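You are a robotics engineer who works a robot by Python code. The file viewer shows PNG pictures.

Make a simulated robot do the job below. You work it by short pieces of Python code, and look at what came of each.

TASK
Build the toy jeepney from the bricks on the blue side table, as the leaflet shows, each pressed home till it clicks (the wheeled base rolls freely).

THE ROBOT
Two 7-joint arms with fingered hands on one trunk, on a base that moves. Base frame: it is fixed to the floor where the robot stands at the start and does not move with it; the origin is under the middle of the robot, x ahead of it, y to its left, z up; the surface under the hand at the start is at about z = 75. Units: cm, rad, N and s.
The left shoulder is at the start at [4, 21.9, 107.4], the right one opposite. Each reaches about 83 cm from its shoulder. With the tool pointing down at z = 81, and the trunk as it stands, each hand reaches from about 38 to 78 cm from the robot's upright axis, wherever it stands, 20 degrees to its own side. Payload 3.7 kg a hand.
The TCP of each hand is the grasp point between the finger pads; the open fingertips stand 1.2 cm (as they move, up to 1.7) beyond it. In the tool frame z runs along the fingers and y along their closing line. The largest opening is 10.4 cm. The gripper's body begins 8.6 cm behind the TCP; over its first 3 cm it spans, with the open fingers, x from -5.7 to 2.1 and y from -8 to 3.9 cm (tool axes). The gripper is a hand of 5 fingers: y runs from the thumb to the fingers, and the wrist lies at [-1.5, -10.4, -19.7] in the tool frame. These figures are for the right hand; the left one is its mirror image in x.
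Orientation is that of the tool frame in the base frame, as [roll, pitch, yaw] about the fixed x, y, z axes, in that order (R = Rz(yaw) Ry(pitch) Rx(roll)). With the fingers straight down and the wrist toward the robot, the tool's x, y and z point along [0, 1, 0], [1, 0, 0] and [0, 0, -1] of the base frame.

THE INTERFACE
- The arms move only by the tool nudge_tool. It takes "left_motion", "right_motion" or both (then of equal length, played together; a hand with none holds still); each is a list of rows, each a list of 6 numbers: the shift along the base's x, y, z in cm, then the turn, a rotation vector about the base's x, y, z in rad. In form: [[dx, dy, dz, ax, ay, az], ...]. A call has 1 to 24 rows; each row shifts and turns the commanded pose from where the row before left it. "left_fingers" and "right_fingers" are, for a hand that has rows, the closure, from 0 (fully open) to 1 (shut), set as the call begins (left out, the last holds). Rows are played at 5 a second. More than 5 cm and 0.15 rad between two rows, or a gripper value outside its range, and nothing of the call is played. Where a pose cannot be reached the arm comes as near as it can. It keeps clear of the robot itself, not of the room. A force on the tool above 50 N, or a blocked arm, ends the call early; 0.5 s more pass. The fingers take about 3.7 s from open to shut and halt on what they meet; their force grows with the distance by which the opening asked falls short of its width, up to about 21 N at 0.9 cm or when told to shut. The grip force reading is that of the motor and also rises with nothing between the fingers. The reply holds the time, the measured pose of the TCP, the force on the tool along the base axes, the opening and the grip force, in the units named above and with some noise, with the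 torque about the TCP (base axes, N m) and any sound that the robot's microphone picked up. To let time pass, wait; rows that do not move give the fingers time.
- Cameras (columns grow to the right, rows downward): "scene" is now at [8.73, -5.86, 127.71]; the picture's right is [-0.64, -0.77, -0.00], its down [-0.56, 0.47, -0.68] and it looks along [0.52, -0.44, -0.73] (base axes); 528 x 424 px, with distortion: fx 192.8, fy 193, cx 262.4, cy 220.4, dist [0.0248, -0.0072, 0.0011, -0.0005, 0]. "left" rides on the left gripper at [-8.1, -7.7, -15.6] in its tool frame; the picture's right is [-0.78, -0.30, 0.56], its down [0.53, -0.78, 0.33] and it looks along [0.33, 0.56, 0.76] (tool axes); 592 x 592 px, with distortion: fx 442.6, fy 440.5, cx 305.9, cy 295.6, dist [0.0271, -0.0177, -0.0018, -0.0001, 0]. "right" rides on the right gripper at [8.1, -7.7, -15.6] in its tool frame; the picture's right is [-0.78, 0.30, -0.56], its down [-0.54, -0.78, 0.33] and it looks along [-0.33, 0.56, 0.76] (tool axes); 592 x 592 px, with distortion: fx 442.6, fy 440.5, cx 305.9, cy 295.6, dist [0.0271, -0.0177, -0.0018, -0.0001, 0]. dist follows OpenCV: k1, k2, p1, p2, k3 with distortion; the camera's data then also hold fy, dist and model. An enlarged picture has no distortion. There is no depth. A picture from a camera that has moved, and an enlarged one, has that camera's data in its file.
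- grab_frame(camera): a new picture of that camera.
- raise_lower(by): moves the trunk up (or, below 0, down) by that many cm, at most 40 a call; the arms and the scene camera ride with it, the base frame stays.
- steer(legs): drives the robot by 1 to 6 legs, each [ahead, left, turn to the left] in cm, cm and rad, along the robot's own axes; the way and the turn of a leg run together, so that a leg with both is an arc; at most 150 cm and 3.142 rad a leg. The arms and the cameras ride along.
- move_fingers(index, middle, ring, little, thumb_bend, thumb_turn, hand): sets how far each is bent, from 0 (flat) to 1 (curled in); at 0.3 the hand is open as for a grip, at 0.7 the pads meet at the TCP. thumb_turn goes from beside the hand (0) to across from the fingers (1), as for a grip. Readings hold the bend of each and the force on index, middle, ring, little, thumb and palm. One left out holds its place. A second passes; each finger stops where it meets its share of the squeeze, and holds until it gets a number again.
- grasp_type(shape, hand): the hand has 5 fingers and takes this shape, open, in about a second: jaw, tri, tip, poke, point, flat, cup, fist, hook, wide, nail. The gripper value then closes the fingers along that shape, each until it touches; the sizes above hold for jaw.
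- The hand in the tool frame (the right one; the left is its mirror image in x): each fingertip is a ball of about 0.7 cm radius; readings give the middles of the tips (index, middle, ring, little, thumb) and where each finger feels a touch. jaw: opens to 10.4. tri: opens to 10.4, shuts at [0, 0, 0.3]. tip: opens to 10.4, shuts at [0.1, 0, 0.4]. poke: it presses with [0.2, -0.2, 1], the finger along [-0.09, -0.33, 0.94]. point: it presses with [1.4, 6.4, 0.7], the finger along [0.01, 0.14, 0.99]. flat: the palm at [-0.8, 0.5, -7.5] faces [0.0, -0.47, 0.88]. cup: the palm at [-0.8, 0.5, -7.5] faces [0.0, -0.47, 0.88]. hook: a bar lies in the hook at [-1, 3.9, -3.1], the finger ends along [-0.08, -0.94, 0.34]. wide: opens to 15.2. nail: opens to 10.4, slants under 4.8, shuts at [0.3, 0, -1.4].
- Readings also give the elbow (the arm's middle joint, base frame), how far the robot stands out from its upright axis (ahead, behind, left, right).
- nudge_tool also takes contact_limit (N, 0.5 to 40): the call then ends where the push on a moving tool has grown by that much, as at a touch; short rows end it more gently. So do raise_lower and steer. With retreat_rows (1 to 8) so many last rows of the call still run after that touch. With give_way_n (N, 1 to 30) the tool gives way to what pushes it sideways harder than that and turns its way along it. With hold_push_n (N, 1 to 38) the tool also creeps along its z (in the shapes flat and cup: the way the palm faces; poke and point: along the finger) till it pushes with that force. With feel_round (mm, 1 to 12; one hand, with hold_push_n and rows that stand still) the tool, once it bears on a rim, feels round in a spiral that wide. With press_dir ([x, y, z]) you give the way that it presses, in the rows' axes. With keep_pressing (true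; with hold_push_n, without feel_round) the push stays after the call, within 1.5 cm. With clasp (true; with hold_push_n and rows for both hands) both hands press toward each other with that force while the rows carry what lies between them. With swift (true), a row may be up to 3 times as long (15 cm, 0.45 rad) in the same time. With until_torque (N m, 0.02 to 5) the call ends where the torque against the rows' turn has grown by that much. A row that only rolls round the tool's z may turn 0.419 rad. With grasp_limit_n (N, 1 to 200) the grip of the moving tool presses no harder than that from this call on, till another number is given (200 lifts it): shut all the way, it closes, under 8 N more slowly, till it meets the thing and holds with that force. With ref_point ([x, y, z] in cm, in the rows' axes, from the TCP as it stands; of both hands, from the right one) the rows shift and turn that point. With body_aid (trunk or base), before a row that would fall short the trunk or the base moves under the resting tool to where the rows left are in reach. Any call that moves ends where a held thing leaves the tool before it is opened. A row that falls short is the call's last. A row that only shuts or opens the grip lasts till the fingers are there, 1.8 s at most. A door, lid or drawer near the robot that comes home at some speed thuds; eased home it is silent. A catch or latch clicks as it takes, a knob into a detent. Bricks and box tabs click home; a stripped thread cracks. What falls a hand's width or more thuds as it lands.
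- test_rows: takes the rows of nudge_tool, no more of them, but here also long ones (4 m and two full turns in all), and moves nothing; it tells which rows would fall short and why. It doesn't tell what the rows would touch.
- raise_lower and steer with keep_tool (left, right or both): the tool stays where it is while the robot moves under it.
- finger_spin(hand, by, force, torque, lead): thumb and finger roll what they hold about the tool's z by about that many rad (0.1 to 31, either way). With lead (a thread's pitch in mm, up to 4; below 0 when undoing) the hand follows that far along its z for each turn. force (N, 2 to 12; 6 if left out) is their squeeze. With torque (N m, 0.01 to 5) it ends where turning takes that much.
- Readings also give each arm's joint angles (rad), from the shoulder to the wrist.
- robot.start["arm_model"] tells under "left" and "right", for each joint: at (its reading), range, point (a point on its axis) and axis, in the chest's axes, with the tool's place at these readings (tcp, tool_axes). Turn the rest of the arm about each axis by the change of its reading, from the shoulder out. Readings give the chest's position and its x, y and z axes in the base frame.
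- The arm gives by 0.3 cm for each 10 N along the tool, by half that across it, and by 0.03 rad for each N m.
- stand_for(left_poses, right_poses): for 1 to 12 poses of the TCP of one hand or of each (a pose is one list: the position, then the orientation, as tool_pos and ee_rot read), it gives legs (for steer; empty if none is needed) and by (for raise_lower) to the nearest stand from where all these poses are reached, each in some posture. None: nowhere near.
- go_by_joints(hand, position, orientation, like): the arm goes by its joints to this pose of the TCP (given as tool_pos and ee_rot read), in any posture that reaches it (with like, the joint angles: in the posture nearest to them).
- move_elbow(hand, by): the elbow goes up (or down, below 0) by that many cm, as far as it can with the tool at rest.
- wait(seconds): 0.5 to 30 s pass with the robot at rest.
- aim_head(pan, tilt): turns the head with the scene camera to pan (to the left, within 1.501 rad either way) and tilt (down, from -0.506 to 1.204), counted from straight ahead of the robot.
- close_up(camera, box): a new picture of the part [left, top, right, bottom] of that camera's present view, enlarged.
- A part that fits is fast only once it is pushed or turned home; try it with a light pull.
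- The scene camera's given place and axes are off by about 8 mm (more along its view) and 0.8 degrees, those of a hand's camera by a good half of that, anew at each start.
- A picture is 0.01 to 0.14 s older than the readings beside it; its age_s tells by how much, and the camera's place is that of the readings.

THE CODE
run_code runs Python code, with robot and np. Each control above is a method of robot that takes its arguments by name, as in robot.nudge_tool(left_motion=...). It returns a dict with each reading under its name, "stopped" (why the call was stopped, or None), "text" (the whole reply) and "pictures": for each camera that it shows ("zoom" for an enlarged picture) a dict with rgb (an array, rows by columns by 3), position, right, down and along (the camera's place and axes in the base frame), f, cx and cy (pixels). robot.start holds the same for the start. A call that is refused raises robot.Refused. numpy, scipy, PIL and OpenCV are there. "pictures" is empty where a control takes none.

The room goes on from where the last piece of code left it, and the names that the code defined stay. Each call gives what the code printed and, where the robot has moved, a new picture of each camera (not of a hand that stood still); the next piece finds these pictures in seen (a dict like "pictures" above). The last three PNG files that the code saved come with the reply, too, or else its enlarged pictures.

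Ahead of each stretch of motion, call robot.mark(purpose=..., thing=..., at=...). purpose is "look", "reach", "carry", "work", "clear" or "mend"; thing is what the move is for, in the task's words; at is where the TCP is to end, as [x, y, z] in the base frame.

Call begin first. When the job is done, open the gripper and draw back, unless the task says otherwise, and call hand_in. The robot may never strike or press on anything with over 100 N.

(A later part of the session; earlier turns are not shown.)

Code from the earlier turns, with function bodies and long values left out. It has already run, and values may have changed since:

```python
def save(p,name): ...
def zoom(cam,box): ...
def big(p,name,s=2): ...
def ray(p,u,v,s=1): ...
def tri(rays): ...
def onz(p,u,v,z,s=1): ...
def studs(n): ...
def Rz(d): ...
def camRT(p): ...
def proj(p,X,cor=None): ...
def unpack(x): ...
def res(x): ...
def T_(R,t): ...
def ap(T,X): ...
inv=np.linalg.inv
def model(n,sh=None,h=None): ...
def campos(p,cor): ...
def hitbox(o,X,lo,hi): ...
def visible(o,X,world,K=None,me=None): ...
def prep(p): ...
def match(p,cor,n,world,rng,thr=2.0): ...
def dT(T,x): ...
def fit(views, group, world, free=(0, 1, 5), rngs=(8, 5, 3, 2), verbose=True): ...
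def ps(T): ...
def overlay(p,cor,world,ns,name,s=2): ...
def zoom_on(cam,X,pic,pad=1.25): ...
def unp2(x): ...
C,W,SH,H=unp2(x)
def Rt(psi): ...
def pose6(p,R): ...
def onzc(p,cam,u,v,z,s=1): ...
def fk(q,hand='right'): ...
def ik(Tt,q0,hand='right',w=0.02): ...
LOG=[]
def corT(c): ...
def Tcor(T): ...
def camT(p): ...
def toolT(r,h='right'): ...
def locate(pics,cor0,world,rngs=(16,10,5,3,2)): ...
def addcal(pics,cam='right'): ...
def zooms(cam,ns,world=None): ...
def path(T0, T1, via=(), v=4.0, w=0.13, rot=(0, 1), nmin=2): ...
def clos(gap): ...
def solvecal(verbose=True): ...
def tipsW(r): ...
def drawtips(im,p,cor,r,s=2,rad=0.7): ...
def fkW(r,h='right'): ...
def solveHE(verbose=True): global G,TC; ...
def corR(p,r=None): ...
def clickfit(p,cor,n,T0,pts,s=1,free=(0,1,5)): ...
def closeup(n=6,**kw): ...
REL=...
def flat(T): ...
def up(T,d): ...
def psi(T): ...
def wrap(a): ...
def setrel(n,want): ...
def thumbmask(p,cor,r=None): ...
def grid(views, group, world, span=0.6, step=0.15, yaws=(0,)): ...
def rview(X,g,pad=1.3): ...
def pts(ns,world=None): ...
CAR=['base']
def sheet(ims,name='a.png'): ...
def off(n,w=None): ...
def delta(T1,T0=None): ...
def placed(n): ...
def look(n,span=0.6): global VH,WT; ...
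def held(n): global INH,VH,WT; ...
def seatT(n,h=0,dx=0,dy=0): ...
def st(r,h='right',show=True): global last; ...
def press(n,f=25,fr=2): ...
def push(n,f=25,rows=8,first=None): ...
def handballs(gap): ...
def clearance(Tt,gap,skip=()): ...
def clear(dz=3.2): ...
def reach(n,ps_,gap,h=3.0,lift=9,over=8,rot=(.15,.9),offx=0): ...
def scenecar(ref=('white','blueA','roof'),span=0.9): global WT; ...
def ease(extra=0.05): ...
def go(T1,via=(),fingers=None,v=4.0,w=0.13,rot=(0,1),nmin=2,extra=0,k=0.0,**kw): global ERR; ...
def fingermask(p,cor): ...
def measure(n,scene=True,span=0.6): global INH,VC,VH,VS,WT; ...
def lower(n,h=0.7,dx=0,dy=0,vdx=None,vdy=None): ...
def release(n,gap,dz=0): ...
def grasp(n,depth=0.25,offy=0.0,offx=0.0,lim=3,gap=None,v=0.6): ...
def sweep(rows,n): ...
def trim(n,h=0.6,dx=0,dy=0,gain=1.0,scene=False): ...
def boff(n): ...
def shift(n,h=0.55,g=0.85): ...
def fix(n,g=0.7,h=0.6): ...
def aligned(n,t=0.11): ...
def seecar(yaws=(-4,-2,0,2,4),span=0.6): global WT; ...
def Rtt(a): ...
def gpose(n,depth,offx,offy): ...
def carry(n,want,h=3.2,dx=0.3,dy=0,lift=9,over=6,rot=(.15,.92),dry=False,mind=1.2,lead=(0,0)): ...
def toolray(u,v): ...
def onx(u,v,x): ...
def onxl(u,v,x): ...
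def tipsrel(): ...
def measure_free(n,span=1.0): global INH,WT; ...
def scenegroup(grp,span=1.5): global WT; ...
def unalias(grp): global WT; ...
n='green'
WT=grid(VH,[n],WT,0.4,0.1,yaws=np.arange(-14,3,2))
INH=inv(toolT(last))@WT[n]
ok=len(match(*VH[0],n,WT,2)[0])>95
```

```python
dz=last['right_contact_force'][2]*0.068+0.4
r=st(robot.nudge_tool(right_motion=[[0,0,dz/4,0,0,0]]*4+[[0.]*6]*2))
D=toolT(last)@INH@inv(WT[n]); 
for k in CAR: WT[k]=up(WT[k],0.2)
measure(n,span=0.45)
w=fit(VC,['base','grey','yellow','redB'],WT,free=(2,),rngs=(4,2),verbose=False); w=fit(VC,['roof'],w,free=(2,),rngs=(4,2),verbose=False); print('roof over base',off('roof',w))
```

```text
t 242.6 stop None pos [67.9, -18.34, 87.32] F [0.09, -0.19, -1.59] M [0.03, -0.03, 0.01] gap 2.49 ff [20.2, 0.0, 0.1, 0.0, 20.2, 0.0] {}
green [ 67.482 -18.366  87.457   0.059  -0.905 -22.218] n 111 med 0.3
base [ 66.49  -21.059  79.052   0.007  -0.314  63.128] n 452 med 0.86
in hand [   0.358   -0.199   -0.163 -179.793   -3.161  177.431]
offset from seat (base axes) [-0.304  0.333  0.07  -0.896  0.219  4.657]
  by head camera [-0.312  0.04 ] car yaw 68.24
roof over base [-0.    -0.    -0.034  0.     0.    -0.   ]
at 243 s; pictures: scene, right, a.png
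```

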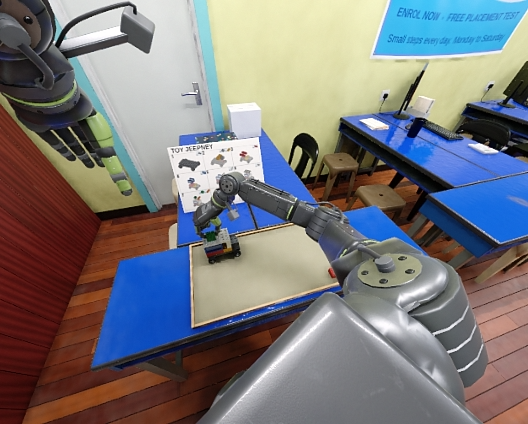

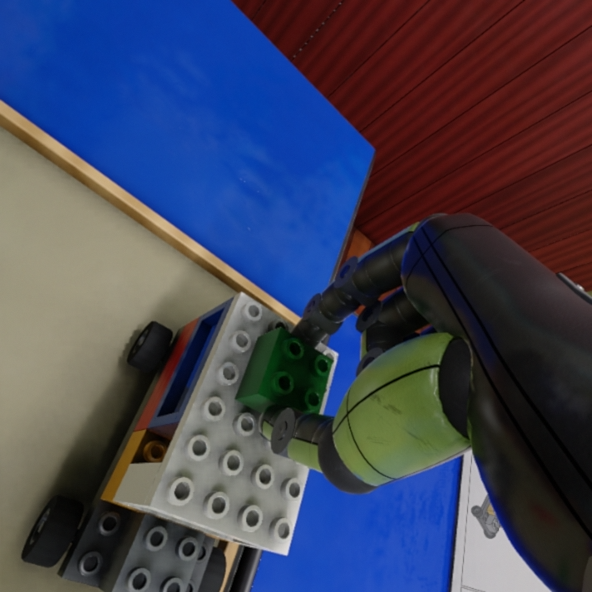

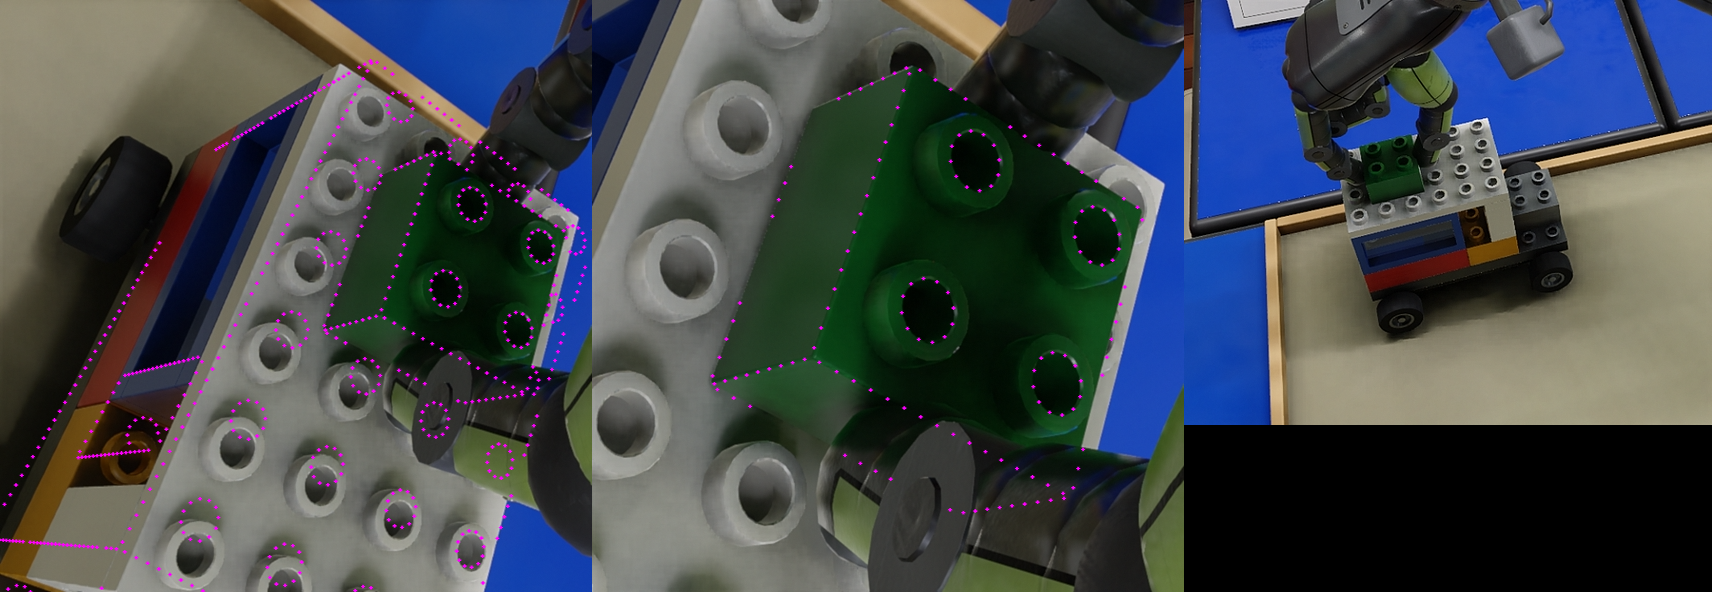

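```python
B=WT[n]@inv(REL[n]); WT['base']=B
for k in CAR[1:]: WT[k]=B@REL[k]
measure(n,span=0.3,scene=False)
r=st(robot.nudge_tool(right_motion=[[0,0,-0.15,0,0,0]]*2))
release('green',5.0)
n='orange'
reach(n,ps(WT[n])[5],8.0,h=2.8,lift=6,over=10,rot=(.1,.9)); print(last['right_fingertips'])
```

```text
green [ 67.457 -18.371  87.478  -0.     -0.017 -21.919] n 113 med 0.44
base [ 66.387 -21.262  79.046  -0.22   -0.436  67.991] n 888 med 0.28
in hand [   0.377   -0.214   -0.185 -179.83    -4.047  177.128]
offset from seat (base axes) [-0.054  0.059  0.088  0.203  0.436  0.091]
  by head camera [0.042 0.047] car yaw 68.3
t 243.3 stop None pos [68.01, -18.07, 87.22] F [-0.2, 0.4, -1.8] M [0.0, 0.0, -0.01] gap 2.49 ff [20.4, 0.0, 0.0, 0.1, 20.4, 0.0] {}
t 244.9 stop None pos [67.92, -18.1, 87.17] F [0.19, -0.12, -0.58] M [0.04, -0.01, -0.02] gap 5.05 ff [0.0, 0.0, 0.0, 0.0, 0.1, 0.0] {}
t 248.6 stop None pos [39.83, -57.74, 80.15] F [-0.6, 0.1, 0.3] M [-0.03, 0.03, -0.01] gap 8.13 ff [0.0, 0.0, 0.0, 0.1, 0.1, 0.1] {}
   rows 16 err [ 0.137 -0.187 -0.157] [-0.002 -0.001  0.004] q [1.244, 1.74, -2.073, 1.353, 2.868, -0.616, -1.731]
orange [ 39.709 -57.718  77.514   0.      0.     23.313] n 193 med 0.19
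[[0.01, 4.75, 0.46], [-0.86, -0.36, -4.7], [-2.47, -0.71, -5.46], [-3.62, -0.83, -6.2], [-0.04, -4.98, 0.35]]
at 249 s; pictures: scene, right, a.png
```

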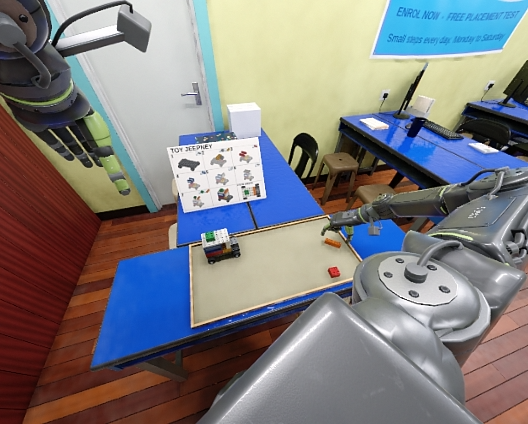

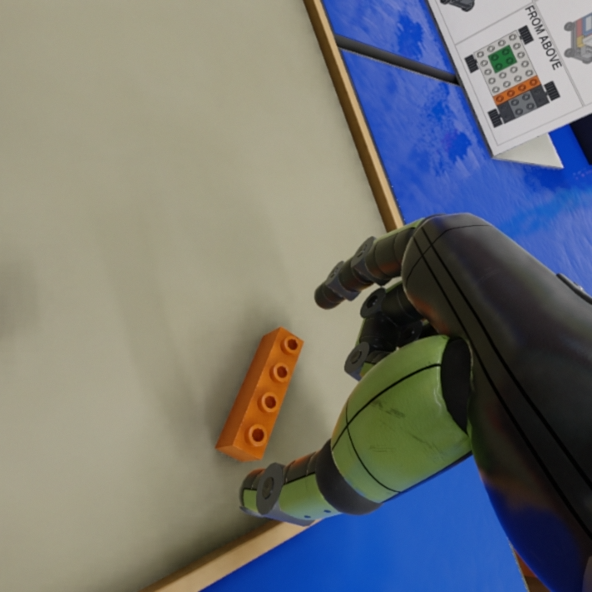

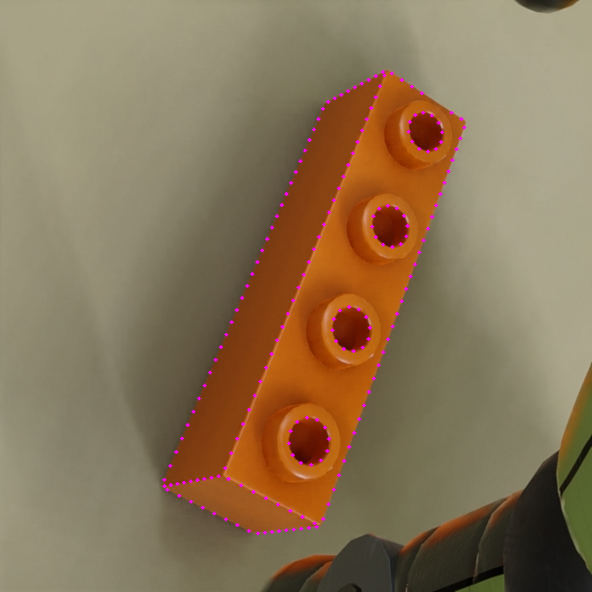

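```python
t=robot.test_rows(right_motion=path(toolT(last),gpose(n,0.3,0,0),v=0.6))['text']; print(t)
if t.startswith('every'):
    grasp(n,0.3,v=0.6)
    scenegroup(CAR,0.75)
    carry(n,-22,h=2.0,dx=0,lift=14,over=4,rot=(.15,.9),dry=True)
```

```text
every row is in reach
right fingertips at the last pose, as now bent (base frame): [[44.0, -55.8, 77.0], [39.6, -58.6, 82.1], [40.0, -60.2, 82.9], [40.4, -61.3, 83.6], [35.1, -59.6, 77.1]]
t 250.8 stop None pos [39.64, -57.47, 77.46] F [-0.1, -0.1, 0.3] M [0.0, 0.0, 0.02] gap 8.13 ff [0.1, 0.0, 0.0, 0.0, 0.1, 0.0] {}
   rows 8 err [-0.069  0.248  0.246] [-0.007  0.007 -0.006] q [1.679, 1.716, -2.515, 1.297, 2.847, -0.597, -1.744]
orange [ 39.56  -57.513  77.624   0.      0.     23.246] n 176 med 0.27
   rest [-0.08  -0.043 -0.136  0.007 -0.007  0.005]
t 252.8 stop None pos [39.62, -57.62, 77.44] F [0.04, -0.09, 0.0] M [-0.02, 0.03, -0.02] gap 5.45 ff [20.9, 0.0, 0.1, 0.0, 20.9, 0.0] {}
   tips [[-0.18, 3.43, 0.43], [-0.89, -0.45, -5.5], [-2.55, -0.78, -6.15], [-3.65, -0.72, -6.77], [-0.1, -3.85, 0.32]] [[-0.17, 3.09, 0.4], None, None, None, [-0.07, -3.31, 0.29]]
orange [ 39.531 -57.723  77.636  -0.565  -0.228  22.083] n 156 med 0.21
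in hand [ -0.06   -0.124  -0.195 179.559   0.776  90.905]
base [ 66.488 -21.08   78.86    0.      0.     66.583] n 820 med 0.22
every row is in reach
right fingertips at the last pose, as now bent (base frame): [[68.8, -24.8, 85.3], [65.0, -24.1, 91.2], [64.1, -25.5, 91.9], [63.7, -26.5, 92.5], [62.1, -21.9, 85.4]] [(10.3, 'spare'), (10.3, 'spare'), (11.1, 'spare'), (12.1, 'spare'), (13.1, 'spare'), (14.1, 'spare'), (15.6, 'spare'), (17.6, 'spare'), (17.6, 'grey'), (14.6, 'grey'), (11.9, 'grey'), (8.9, 'roof'), (5.8, 'roof'), (3.1, 'roof'), (2.2, 'roof'), (1.6, 'roof')]
at 253 s; pictures: scene, right, a.png
```

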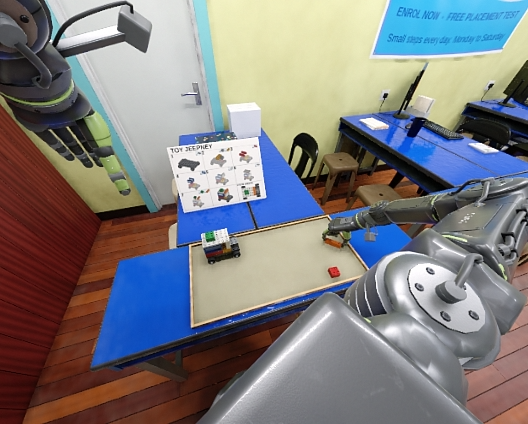

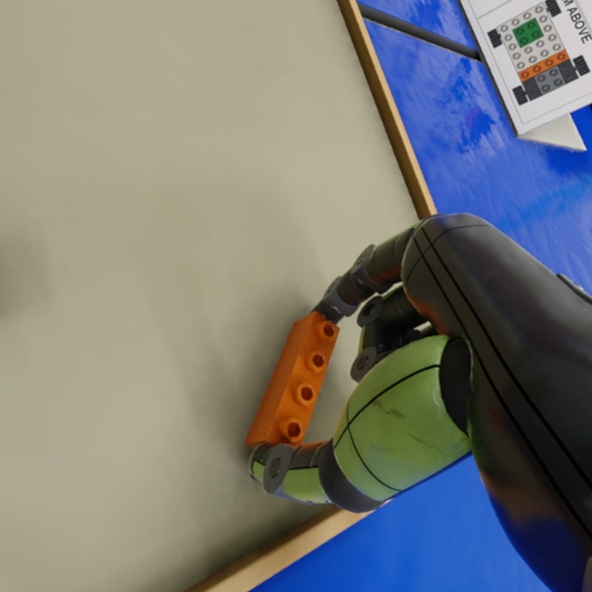

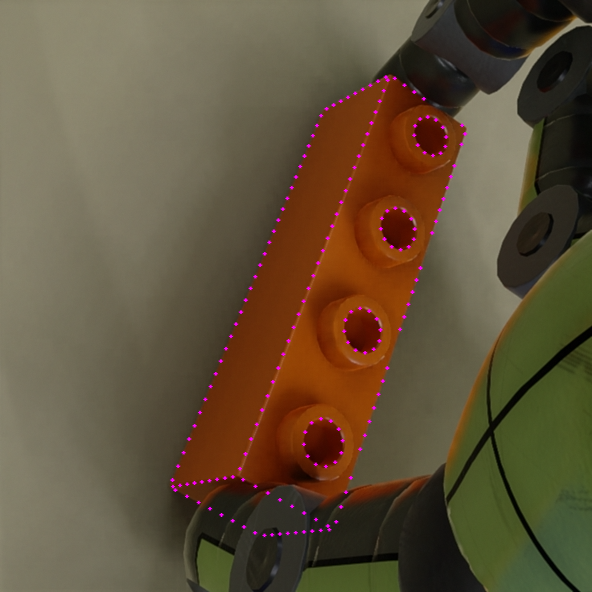

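```python
carry(n,-22,h=2.4,dx=0,lift=15,over=7,rot=(.15,.9))
```

```text
t 256.5 stop None pos [65.69, -23.49, 89.21] F [-1.0, -0.8, -0.2] M [-0.01, 0.0, -0.02] gap 5.45 ff [21.3, 0.0, 0.0, 0.0, 21.3, 0.0] {}
   rows 16 err [ 0.02  -0.218 -0.174] [-0.002 -0.004  0.004] q [1.133, 0.915, -1.363, 1.859, 0.646, -1.36, 1.403]
orange [ 65.543 -23.559  89.416  -0.56   -0.44  -21.989] n 150 med 0.4
base [ 66.337 -21.064  78.862  -0.065  -0.192  66.828] n 1044 med 0.29
in hand [ -0.117  -0.111  -0.206 178.979   0.93   89.709]
offset from seat (base axes) [-0.171 -0.265  2.242 -0.379  0.747  1.183]
  by head camera [-0.168 -0.207] car yaw 66.99
at 257 s; pictures: scene, right, a.png
```

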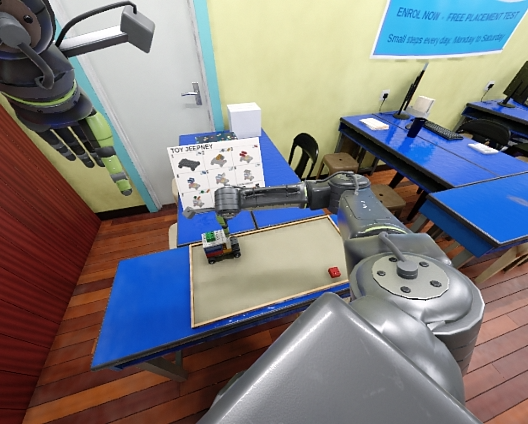

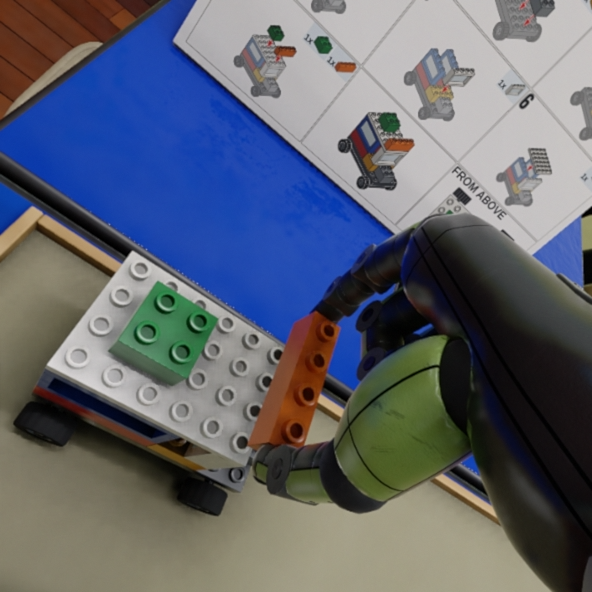

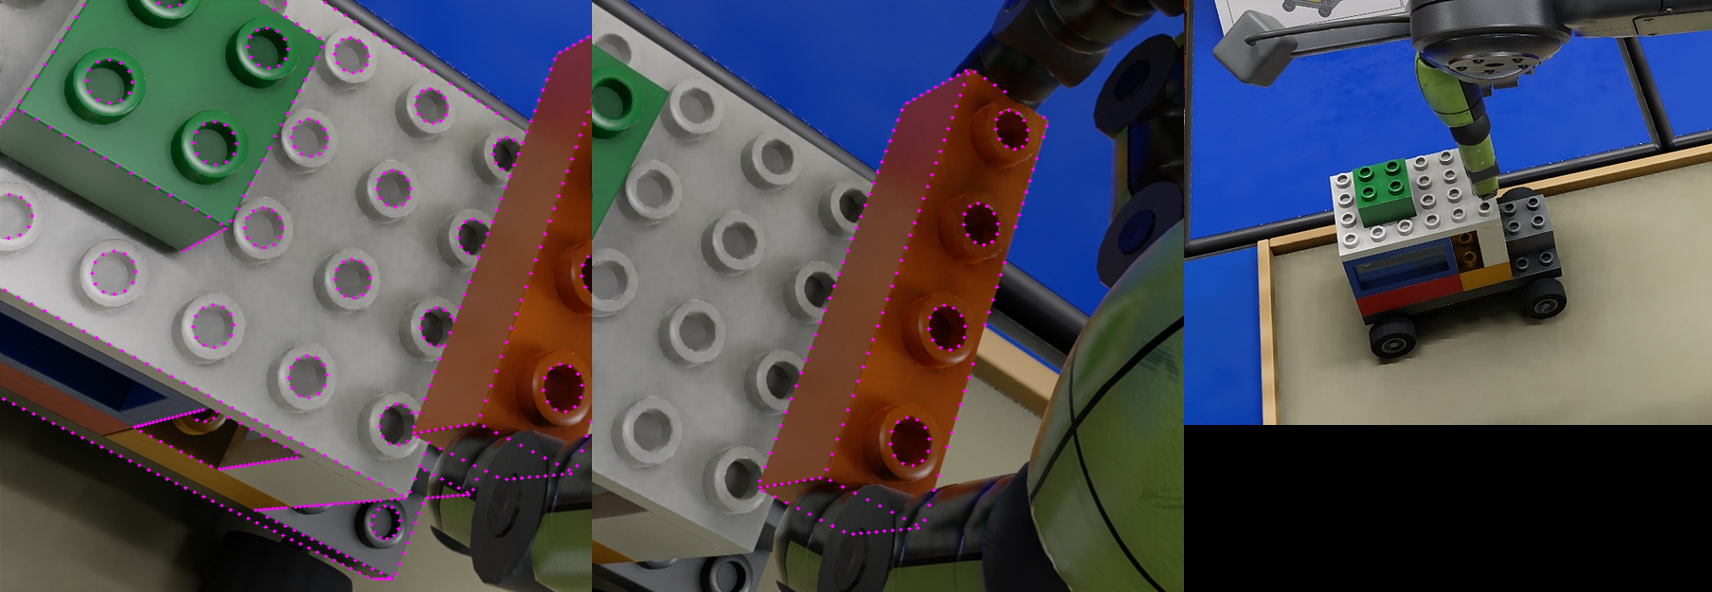

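```python
lower(n,0.68); print(boff(n))
if not aligned(n): shift(n)
if aligned(n): push(n,15,rows=10,first=fix(n)); print(boff(n))
```

```text
t 257.8 stop None pos [65.57, -23.27, 87.71] F [-0.9, -0.5, 0.1] M [0.0, 0.01, 0.01] gap 5.45 ff [21.3, 0.0, 0.0, 0.1, 21.3, 0.0] {}
   rows 4 err [ 0.05  -0.047  0.061] [-0.001 -0.     0.001] q [1.1, 0.906, -1.367, 1.84, 0.623, -1.34, 1.438]
orange [ 65.413 -23.314  87.951   0.089   0.121 -23.239] n 150 med 0.43
base [ 66.299 -20.983  78.887  -0.158  -0.088  67.031] n 956 med 0.32
in hand [ -0.098  -0.13   -0.241 178.94    0.711  89.819]
offset from seat (base axes) [-0.078 -0.119  0.748  0.279 -0.001 -0.27 ]
  by head camera [-0.081 -0.138] car yaw 66.85
[-0.078 -0.109  0.748]
t 260.1 stop None pos [65.76, -23.07, 86.8] F [-1.3, 0.58, 12.48] M [0.04, 0.13, 0.02] gap 5.39 ff [20.6, 0.0, 0.0, 0.0, 21.7, 0.0] {'heard': 'click'}
orange [ 65.466 -22.954  87.368   1.555   1.321 -24.019] n 109 med 0.31
base [ 66.492 -20.865  78.869  -0.05   -0.217  66.786] n 910 med 0.33
in hand [   0.004   -0.322   -0.565 -179.93    -0.703   90.459]
offset from seat (base axes) [ 0.108  0.112  0.188  1.358 -1.347 -0.826]
  by head camera [0.061 0.082] car yaw 67.01
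[0.153 0.157 0.189]
at 260 s; pictures: scene, right, a.png
```

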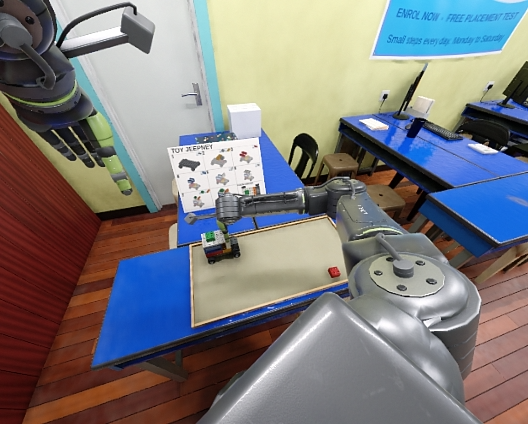

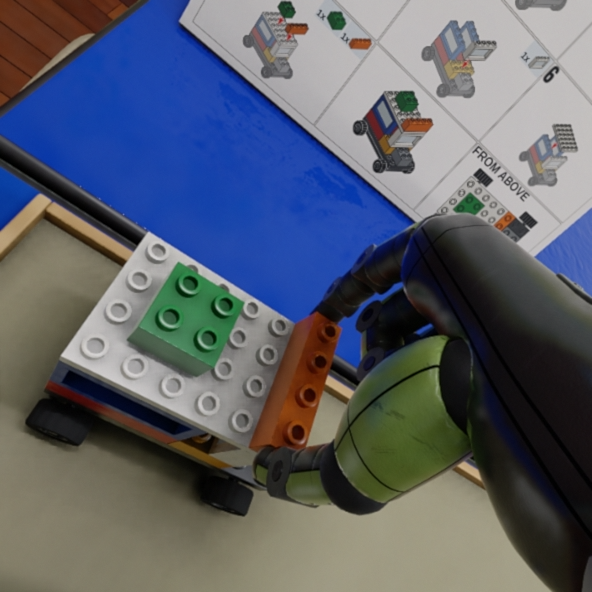

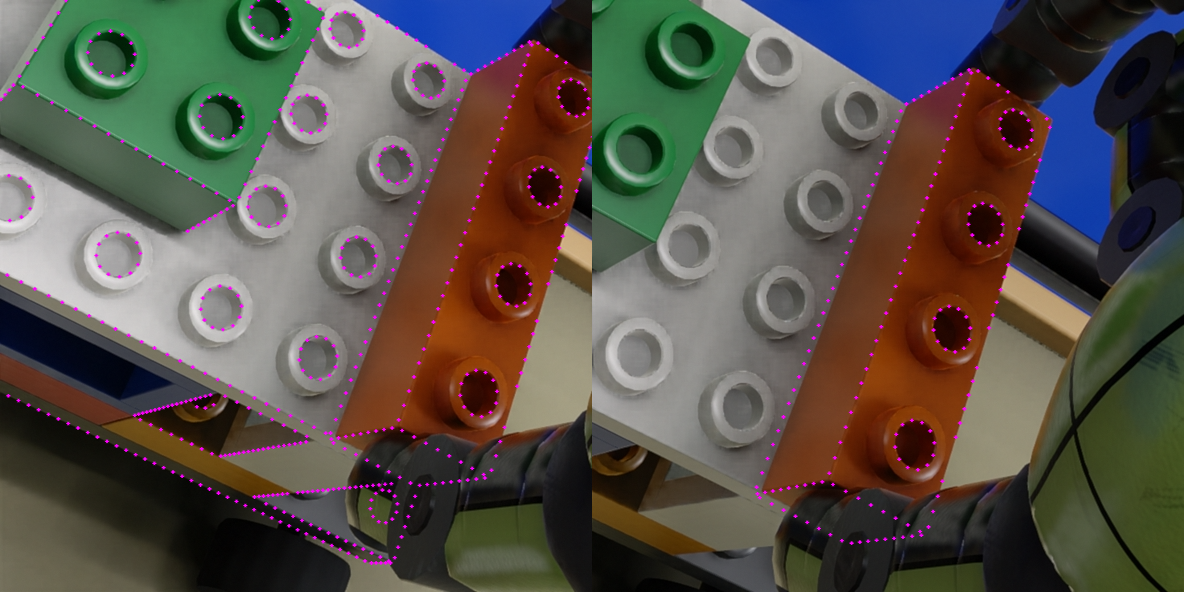

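```python
ease(0.1); INH=inv(toolT(last))@T_(np.eye(3),[-0.15,-0.05,0])@WT['base']@REL[n]; measure(n,span=0.45)
if abs(off(n)[2])<0.1:
    release('orange',8.4)
    p0=toolT(last)[:3,3]; Te=T_(Rt(-10),[52,-37,99]); via=[p0+[0,0,8]]*2
    robot.mark(purpose='clear',thing='toy jeepney',at=Te[:3,3].tolist())
    go(Te,via,rot=(.3,1),fingers=0.0)
```

```text
t 261.6 stop None pos [65.49, -23.35, 86.83] F [1.9, -1.2, 1.0] M [-0.02, -0.04, -0.01] gap 5.4 ff [21.7, 0.0, 0.0, 0.0, 19.9, 0.1] {}
orange [ 65.259 -23.351  87.14    0.061  -0.155 -23.567] n 120 med 0.38
base [ 66.307 -21.18   78.791  -0.571  -0.231  66.778] n 913 med 0.33
in hand [ -0.087  -0.214  -0.309 178.8     0.819  89.97 ]
offset from seat (base axes) [ 0.025  0.023  0.039  0.415  0.173 -0.344]
  by head camera [0.01  0.011] car yaw 66.94
t 263.2 stop None pos [65.45, -23.3, 86.78] F [0.4, -0.53, 0.5] M [0.02, 0.02, 0.03] gap 8.45 ff [0.1, 0.0, 0.0, 0.0, 0.1, 0.0] {}
t 265.6 stop None pos [51.88, -36.68, 99.33] F [0.0, 0.0, -0.2] M [0.0, 0.01, -0.01] gap 9.6 ff [0.0, 0.0, 0.1, 0.1, 0.1, 0.0] {}
   rows 9 err [-0.12  0.32  0.33] [-0.005  0.001  0.003] q [1.122, 1.681, -1.189, 2.264, 1.061, -1.051, 0.918]
at 266 s; pictures: scene, right, a.png
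```

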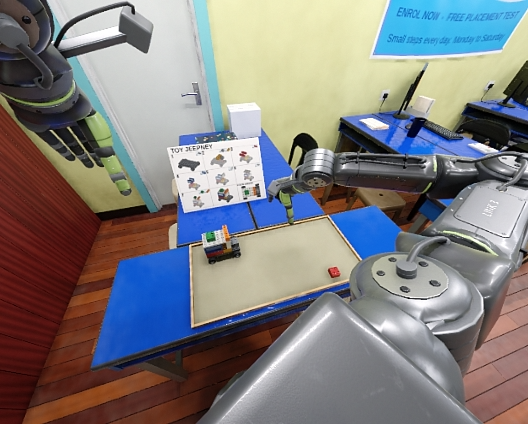

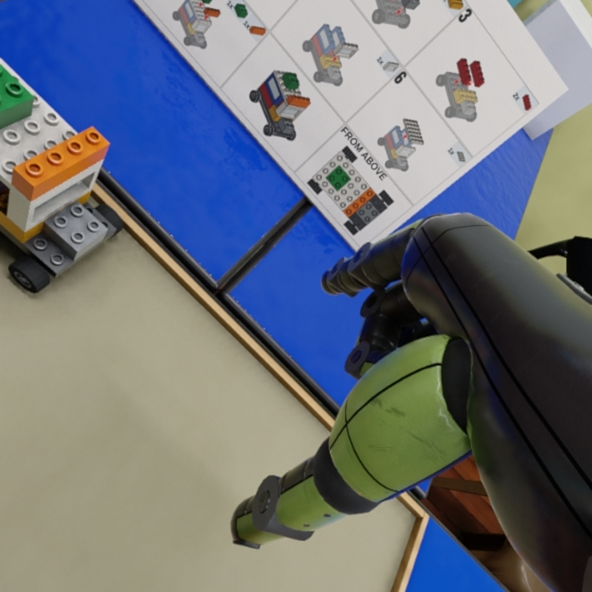

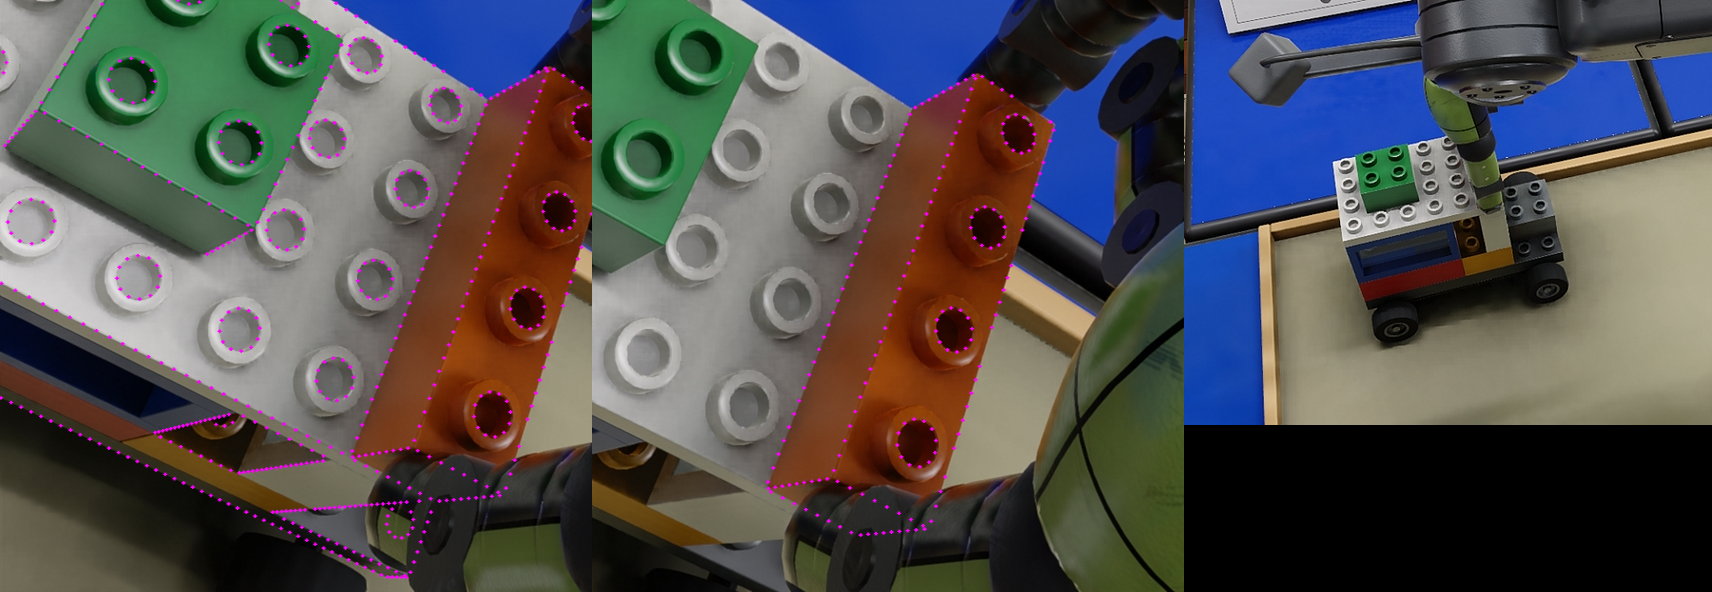

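```python
gs=robot.grab_frame(camera='scene')['pictures']['scene']; p=zoom_on('scene',pts(CAR),gs,1.3); cs=Tcor(inv(camT(p))@G@camT(p)@corT(C['scene'])); VS=[(p,cs)]
w=grid(VS,CAR,WT,0.6,0.15,yaws=(-1,0,1)); w=fit(VS,CAR,w,rngs=(4,3,2))
pr=zoom('right',[0,50,240,300]); VR=[(pr,corR(pr))]
w2=grid(VR,CAR,WT,0.6,0.15); w2=fit(VR,CAR,w2,free=range(6),rngs=(6,4,3,2))
for k in CAR[1:]:
    o=[]
    for V_,w_ in ((VS,w),(VR,w2)):
        try: o.append(round(float(off(k,fit(V_,[k],w_,free=(2,),rngs=(4,2),verbose=False))[2]),3))
        except Exception: o.append(None)
    print(k,'height off',o)
sp=zoom_on('scene',pts(['spare']),gs); ws=fit([(sp,cs)],['spare'],grid([(sp,cs)],['spare'],WT,0.6),rngs=(4,2)); print('spare was',ps(WT['spare']))
print([(l['clock'],l['heard']) for l in LOG if 'heard' in l])
big(p,'a.png',2); sheet([pr['rgb'],zoom('right',[235,55,405,235])['rgb']],'b.png')
```

```text
base [ 66.411 -21.181  78.86    0.      0.     66.863] n 878 med 0.25
base [ 66.14  -20.939  78.968  -0.068  -0.234  67.191] n 630 med 0.19
grey height off [-0.008, 0.002]
yellow height off [-0.001, 0.003]
redA height off [None, None]
redB height off [-0.001, None]
blueA height off [None, None]
blueB height off [-0.009, None]
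white height off [0.0, 0.552]
roof height off [0.006, 0.006]
green height off [0.009, -0.013]
orange height off [0.016, 0.0]
spare [ 31.465 -46.689  77.506   0.      0.    -28.479] n 168 med 0.1
spare was [ 31.475 -46.667  77.506   0.      0.    -28.863]
[(26.8, 'click'), (60.8, 'click'), (78.0, 'click'), (96.0, 'click, pop, click'), (113.8, 'click'), (134.0, 'click'), (150.2, 'click'), (241.3, 'click'), (260.1, 'click')]
at 273 s; pictures: a.png, b.png
```

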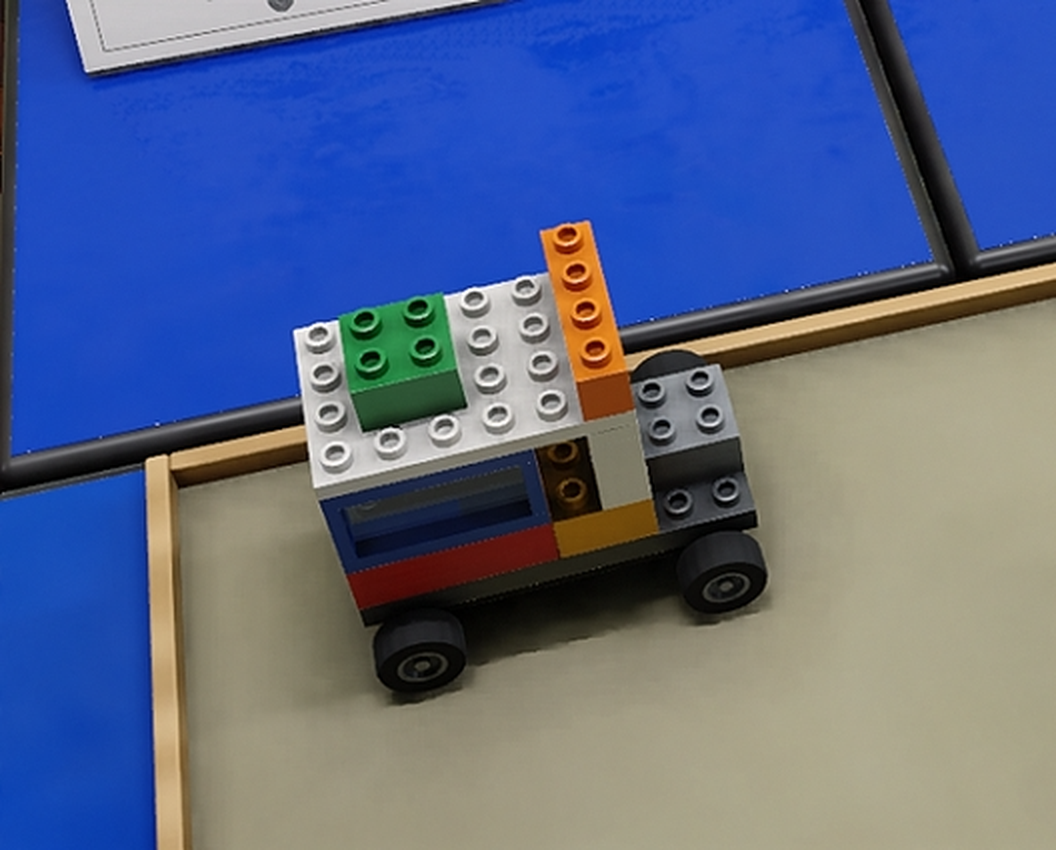

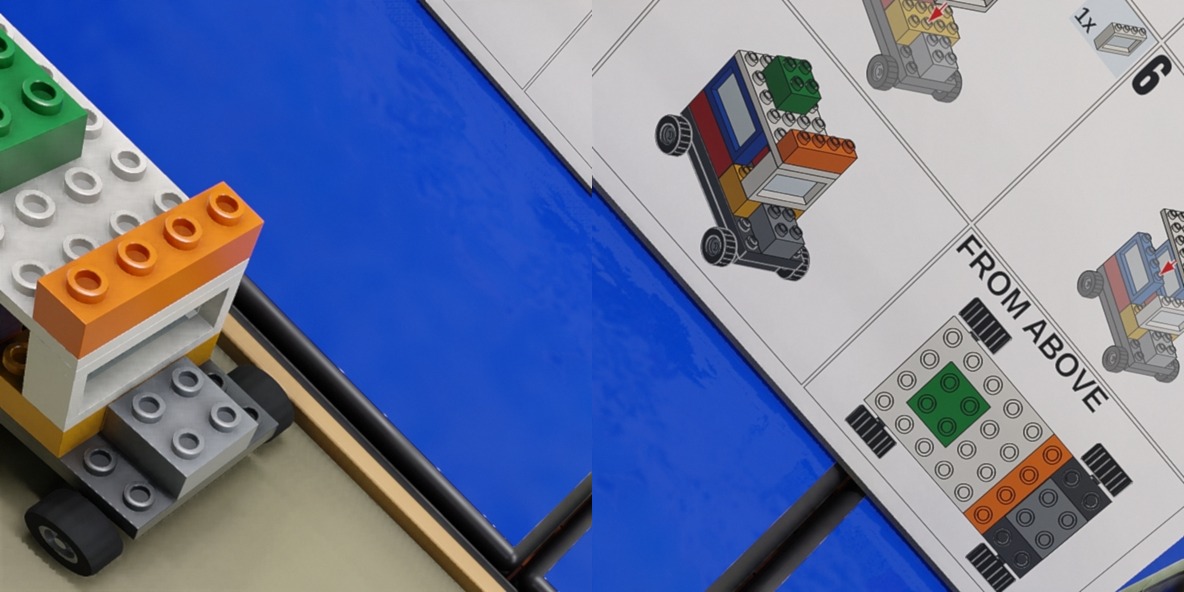

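Request:
hand_in()

```text
Handed in.
```

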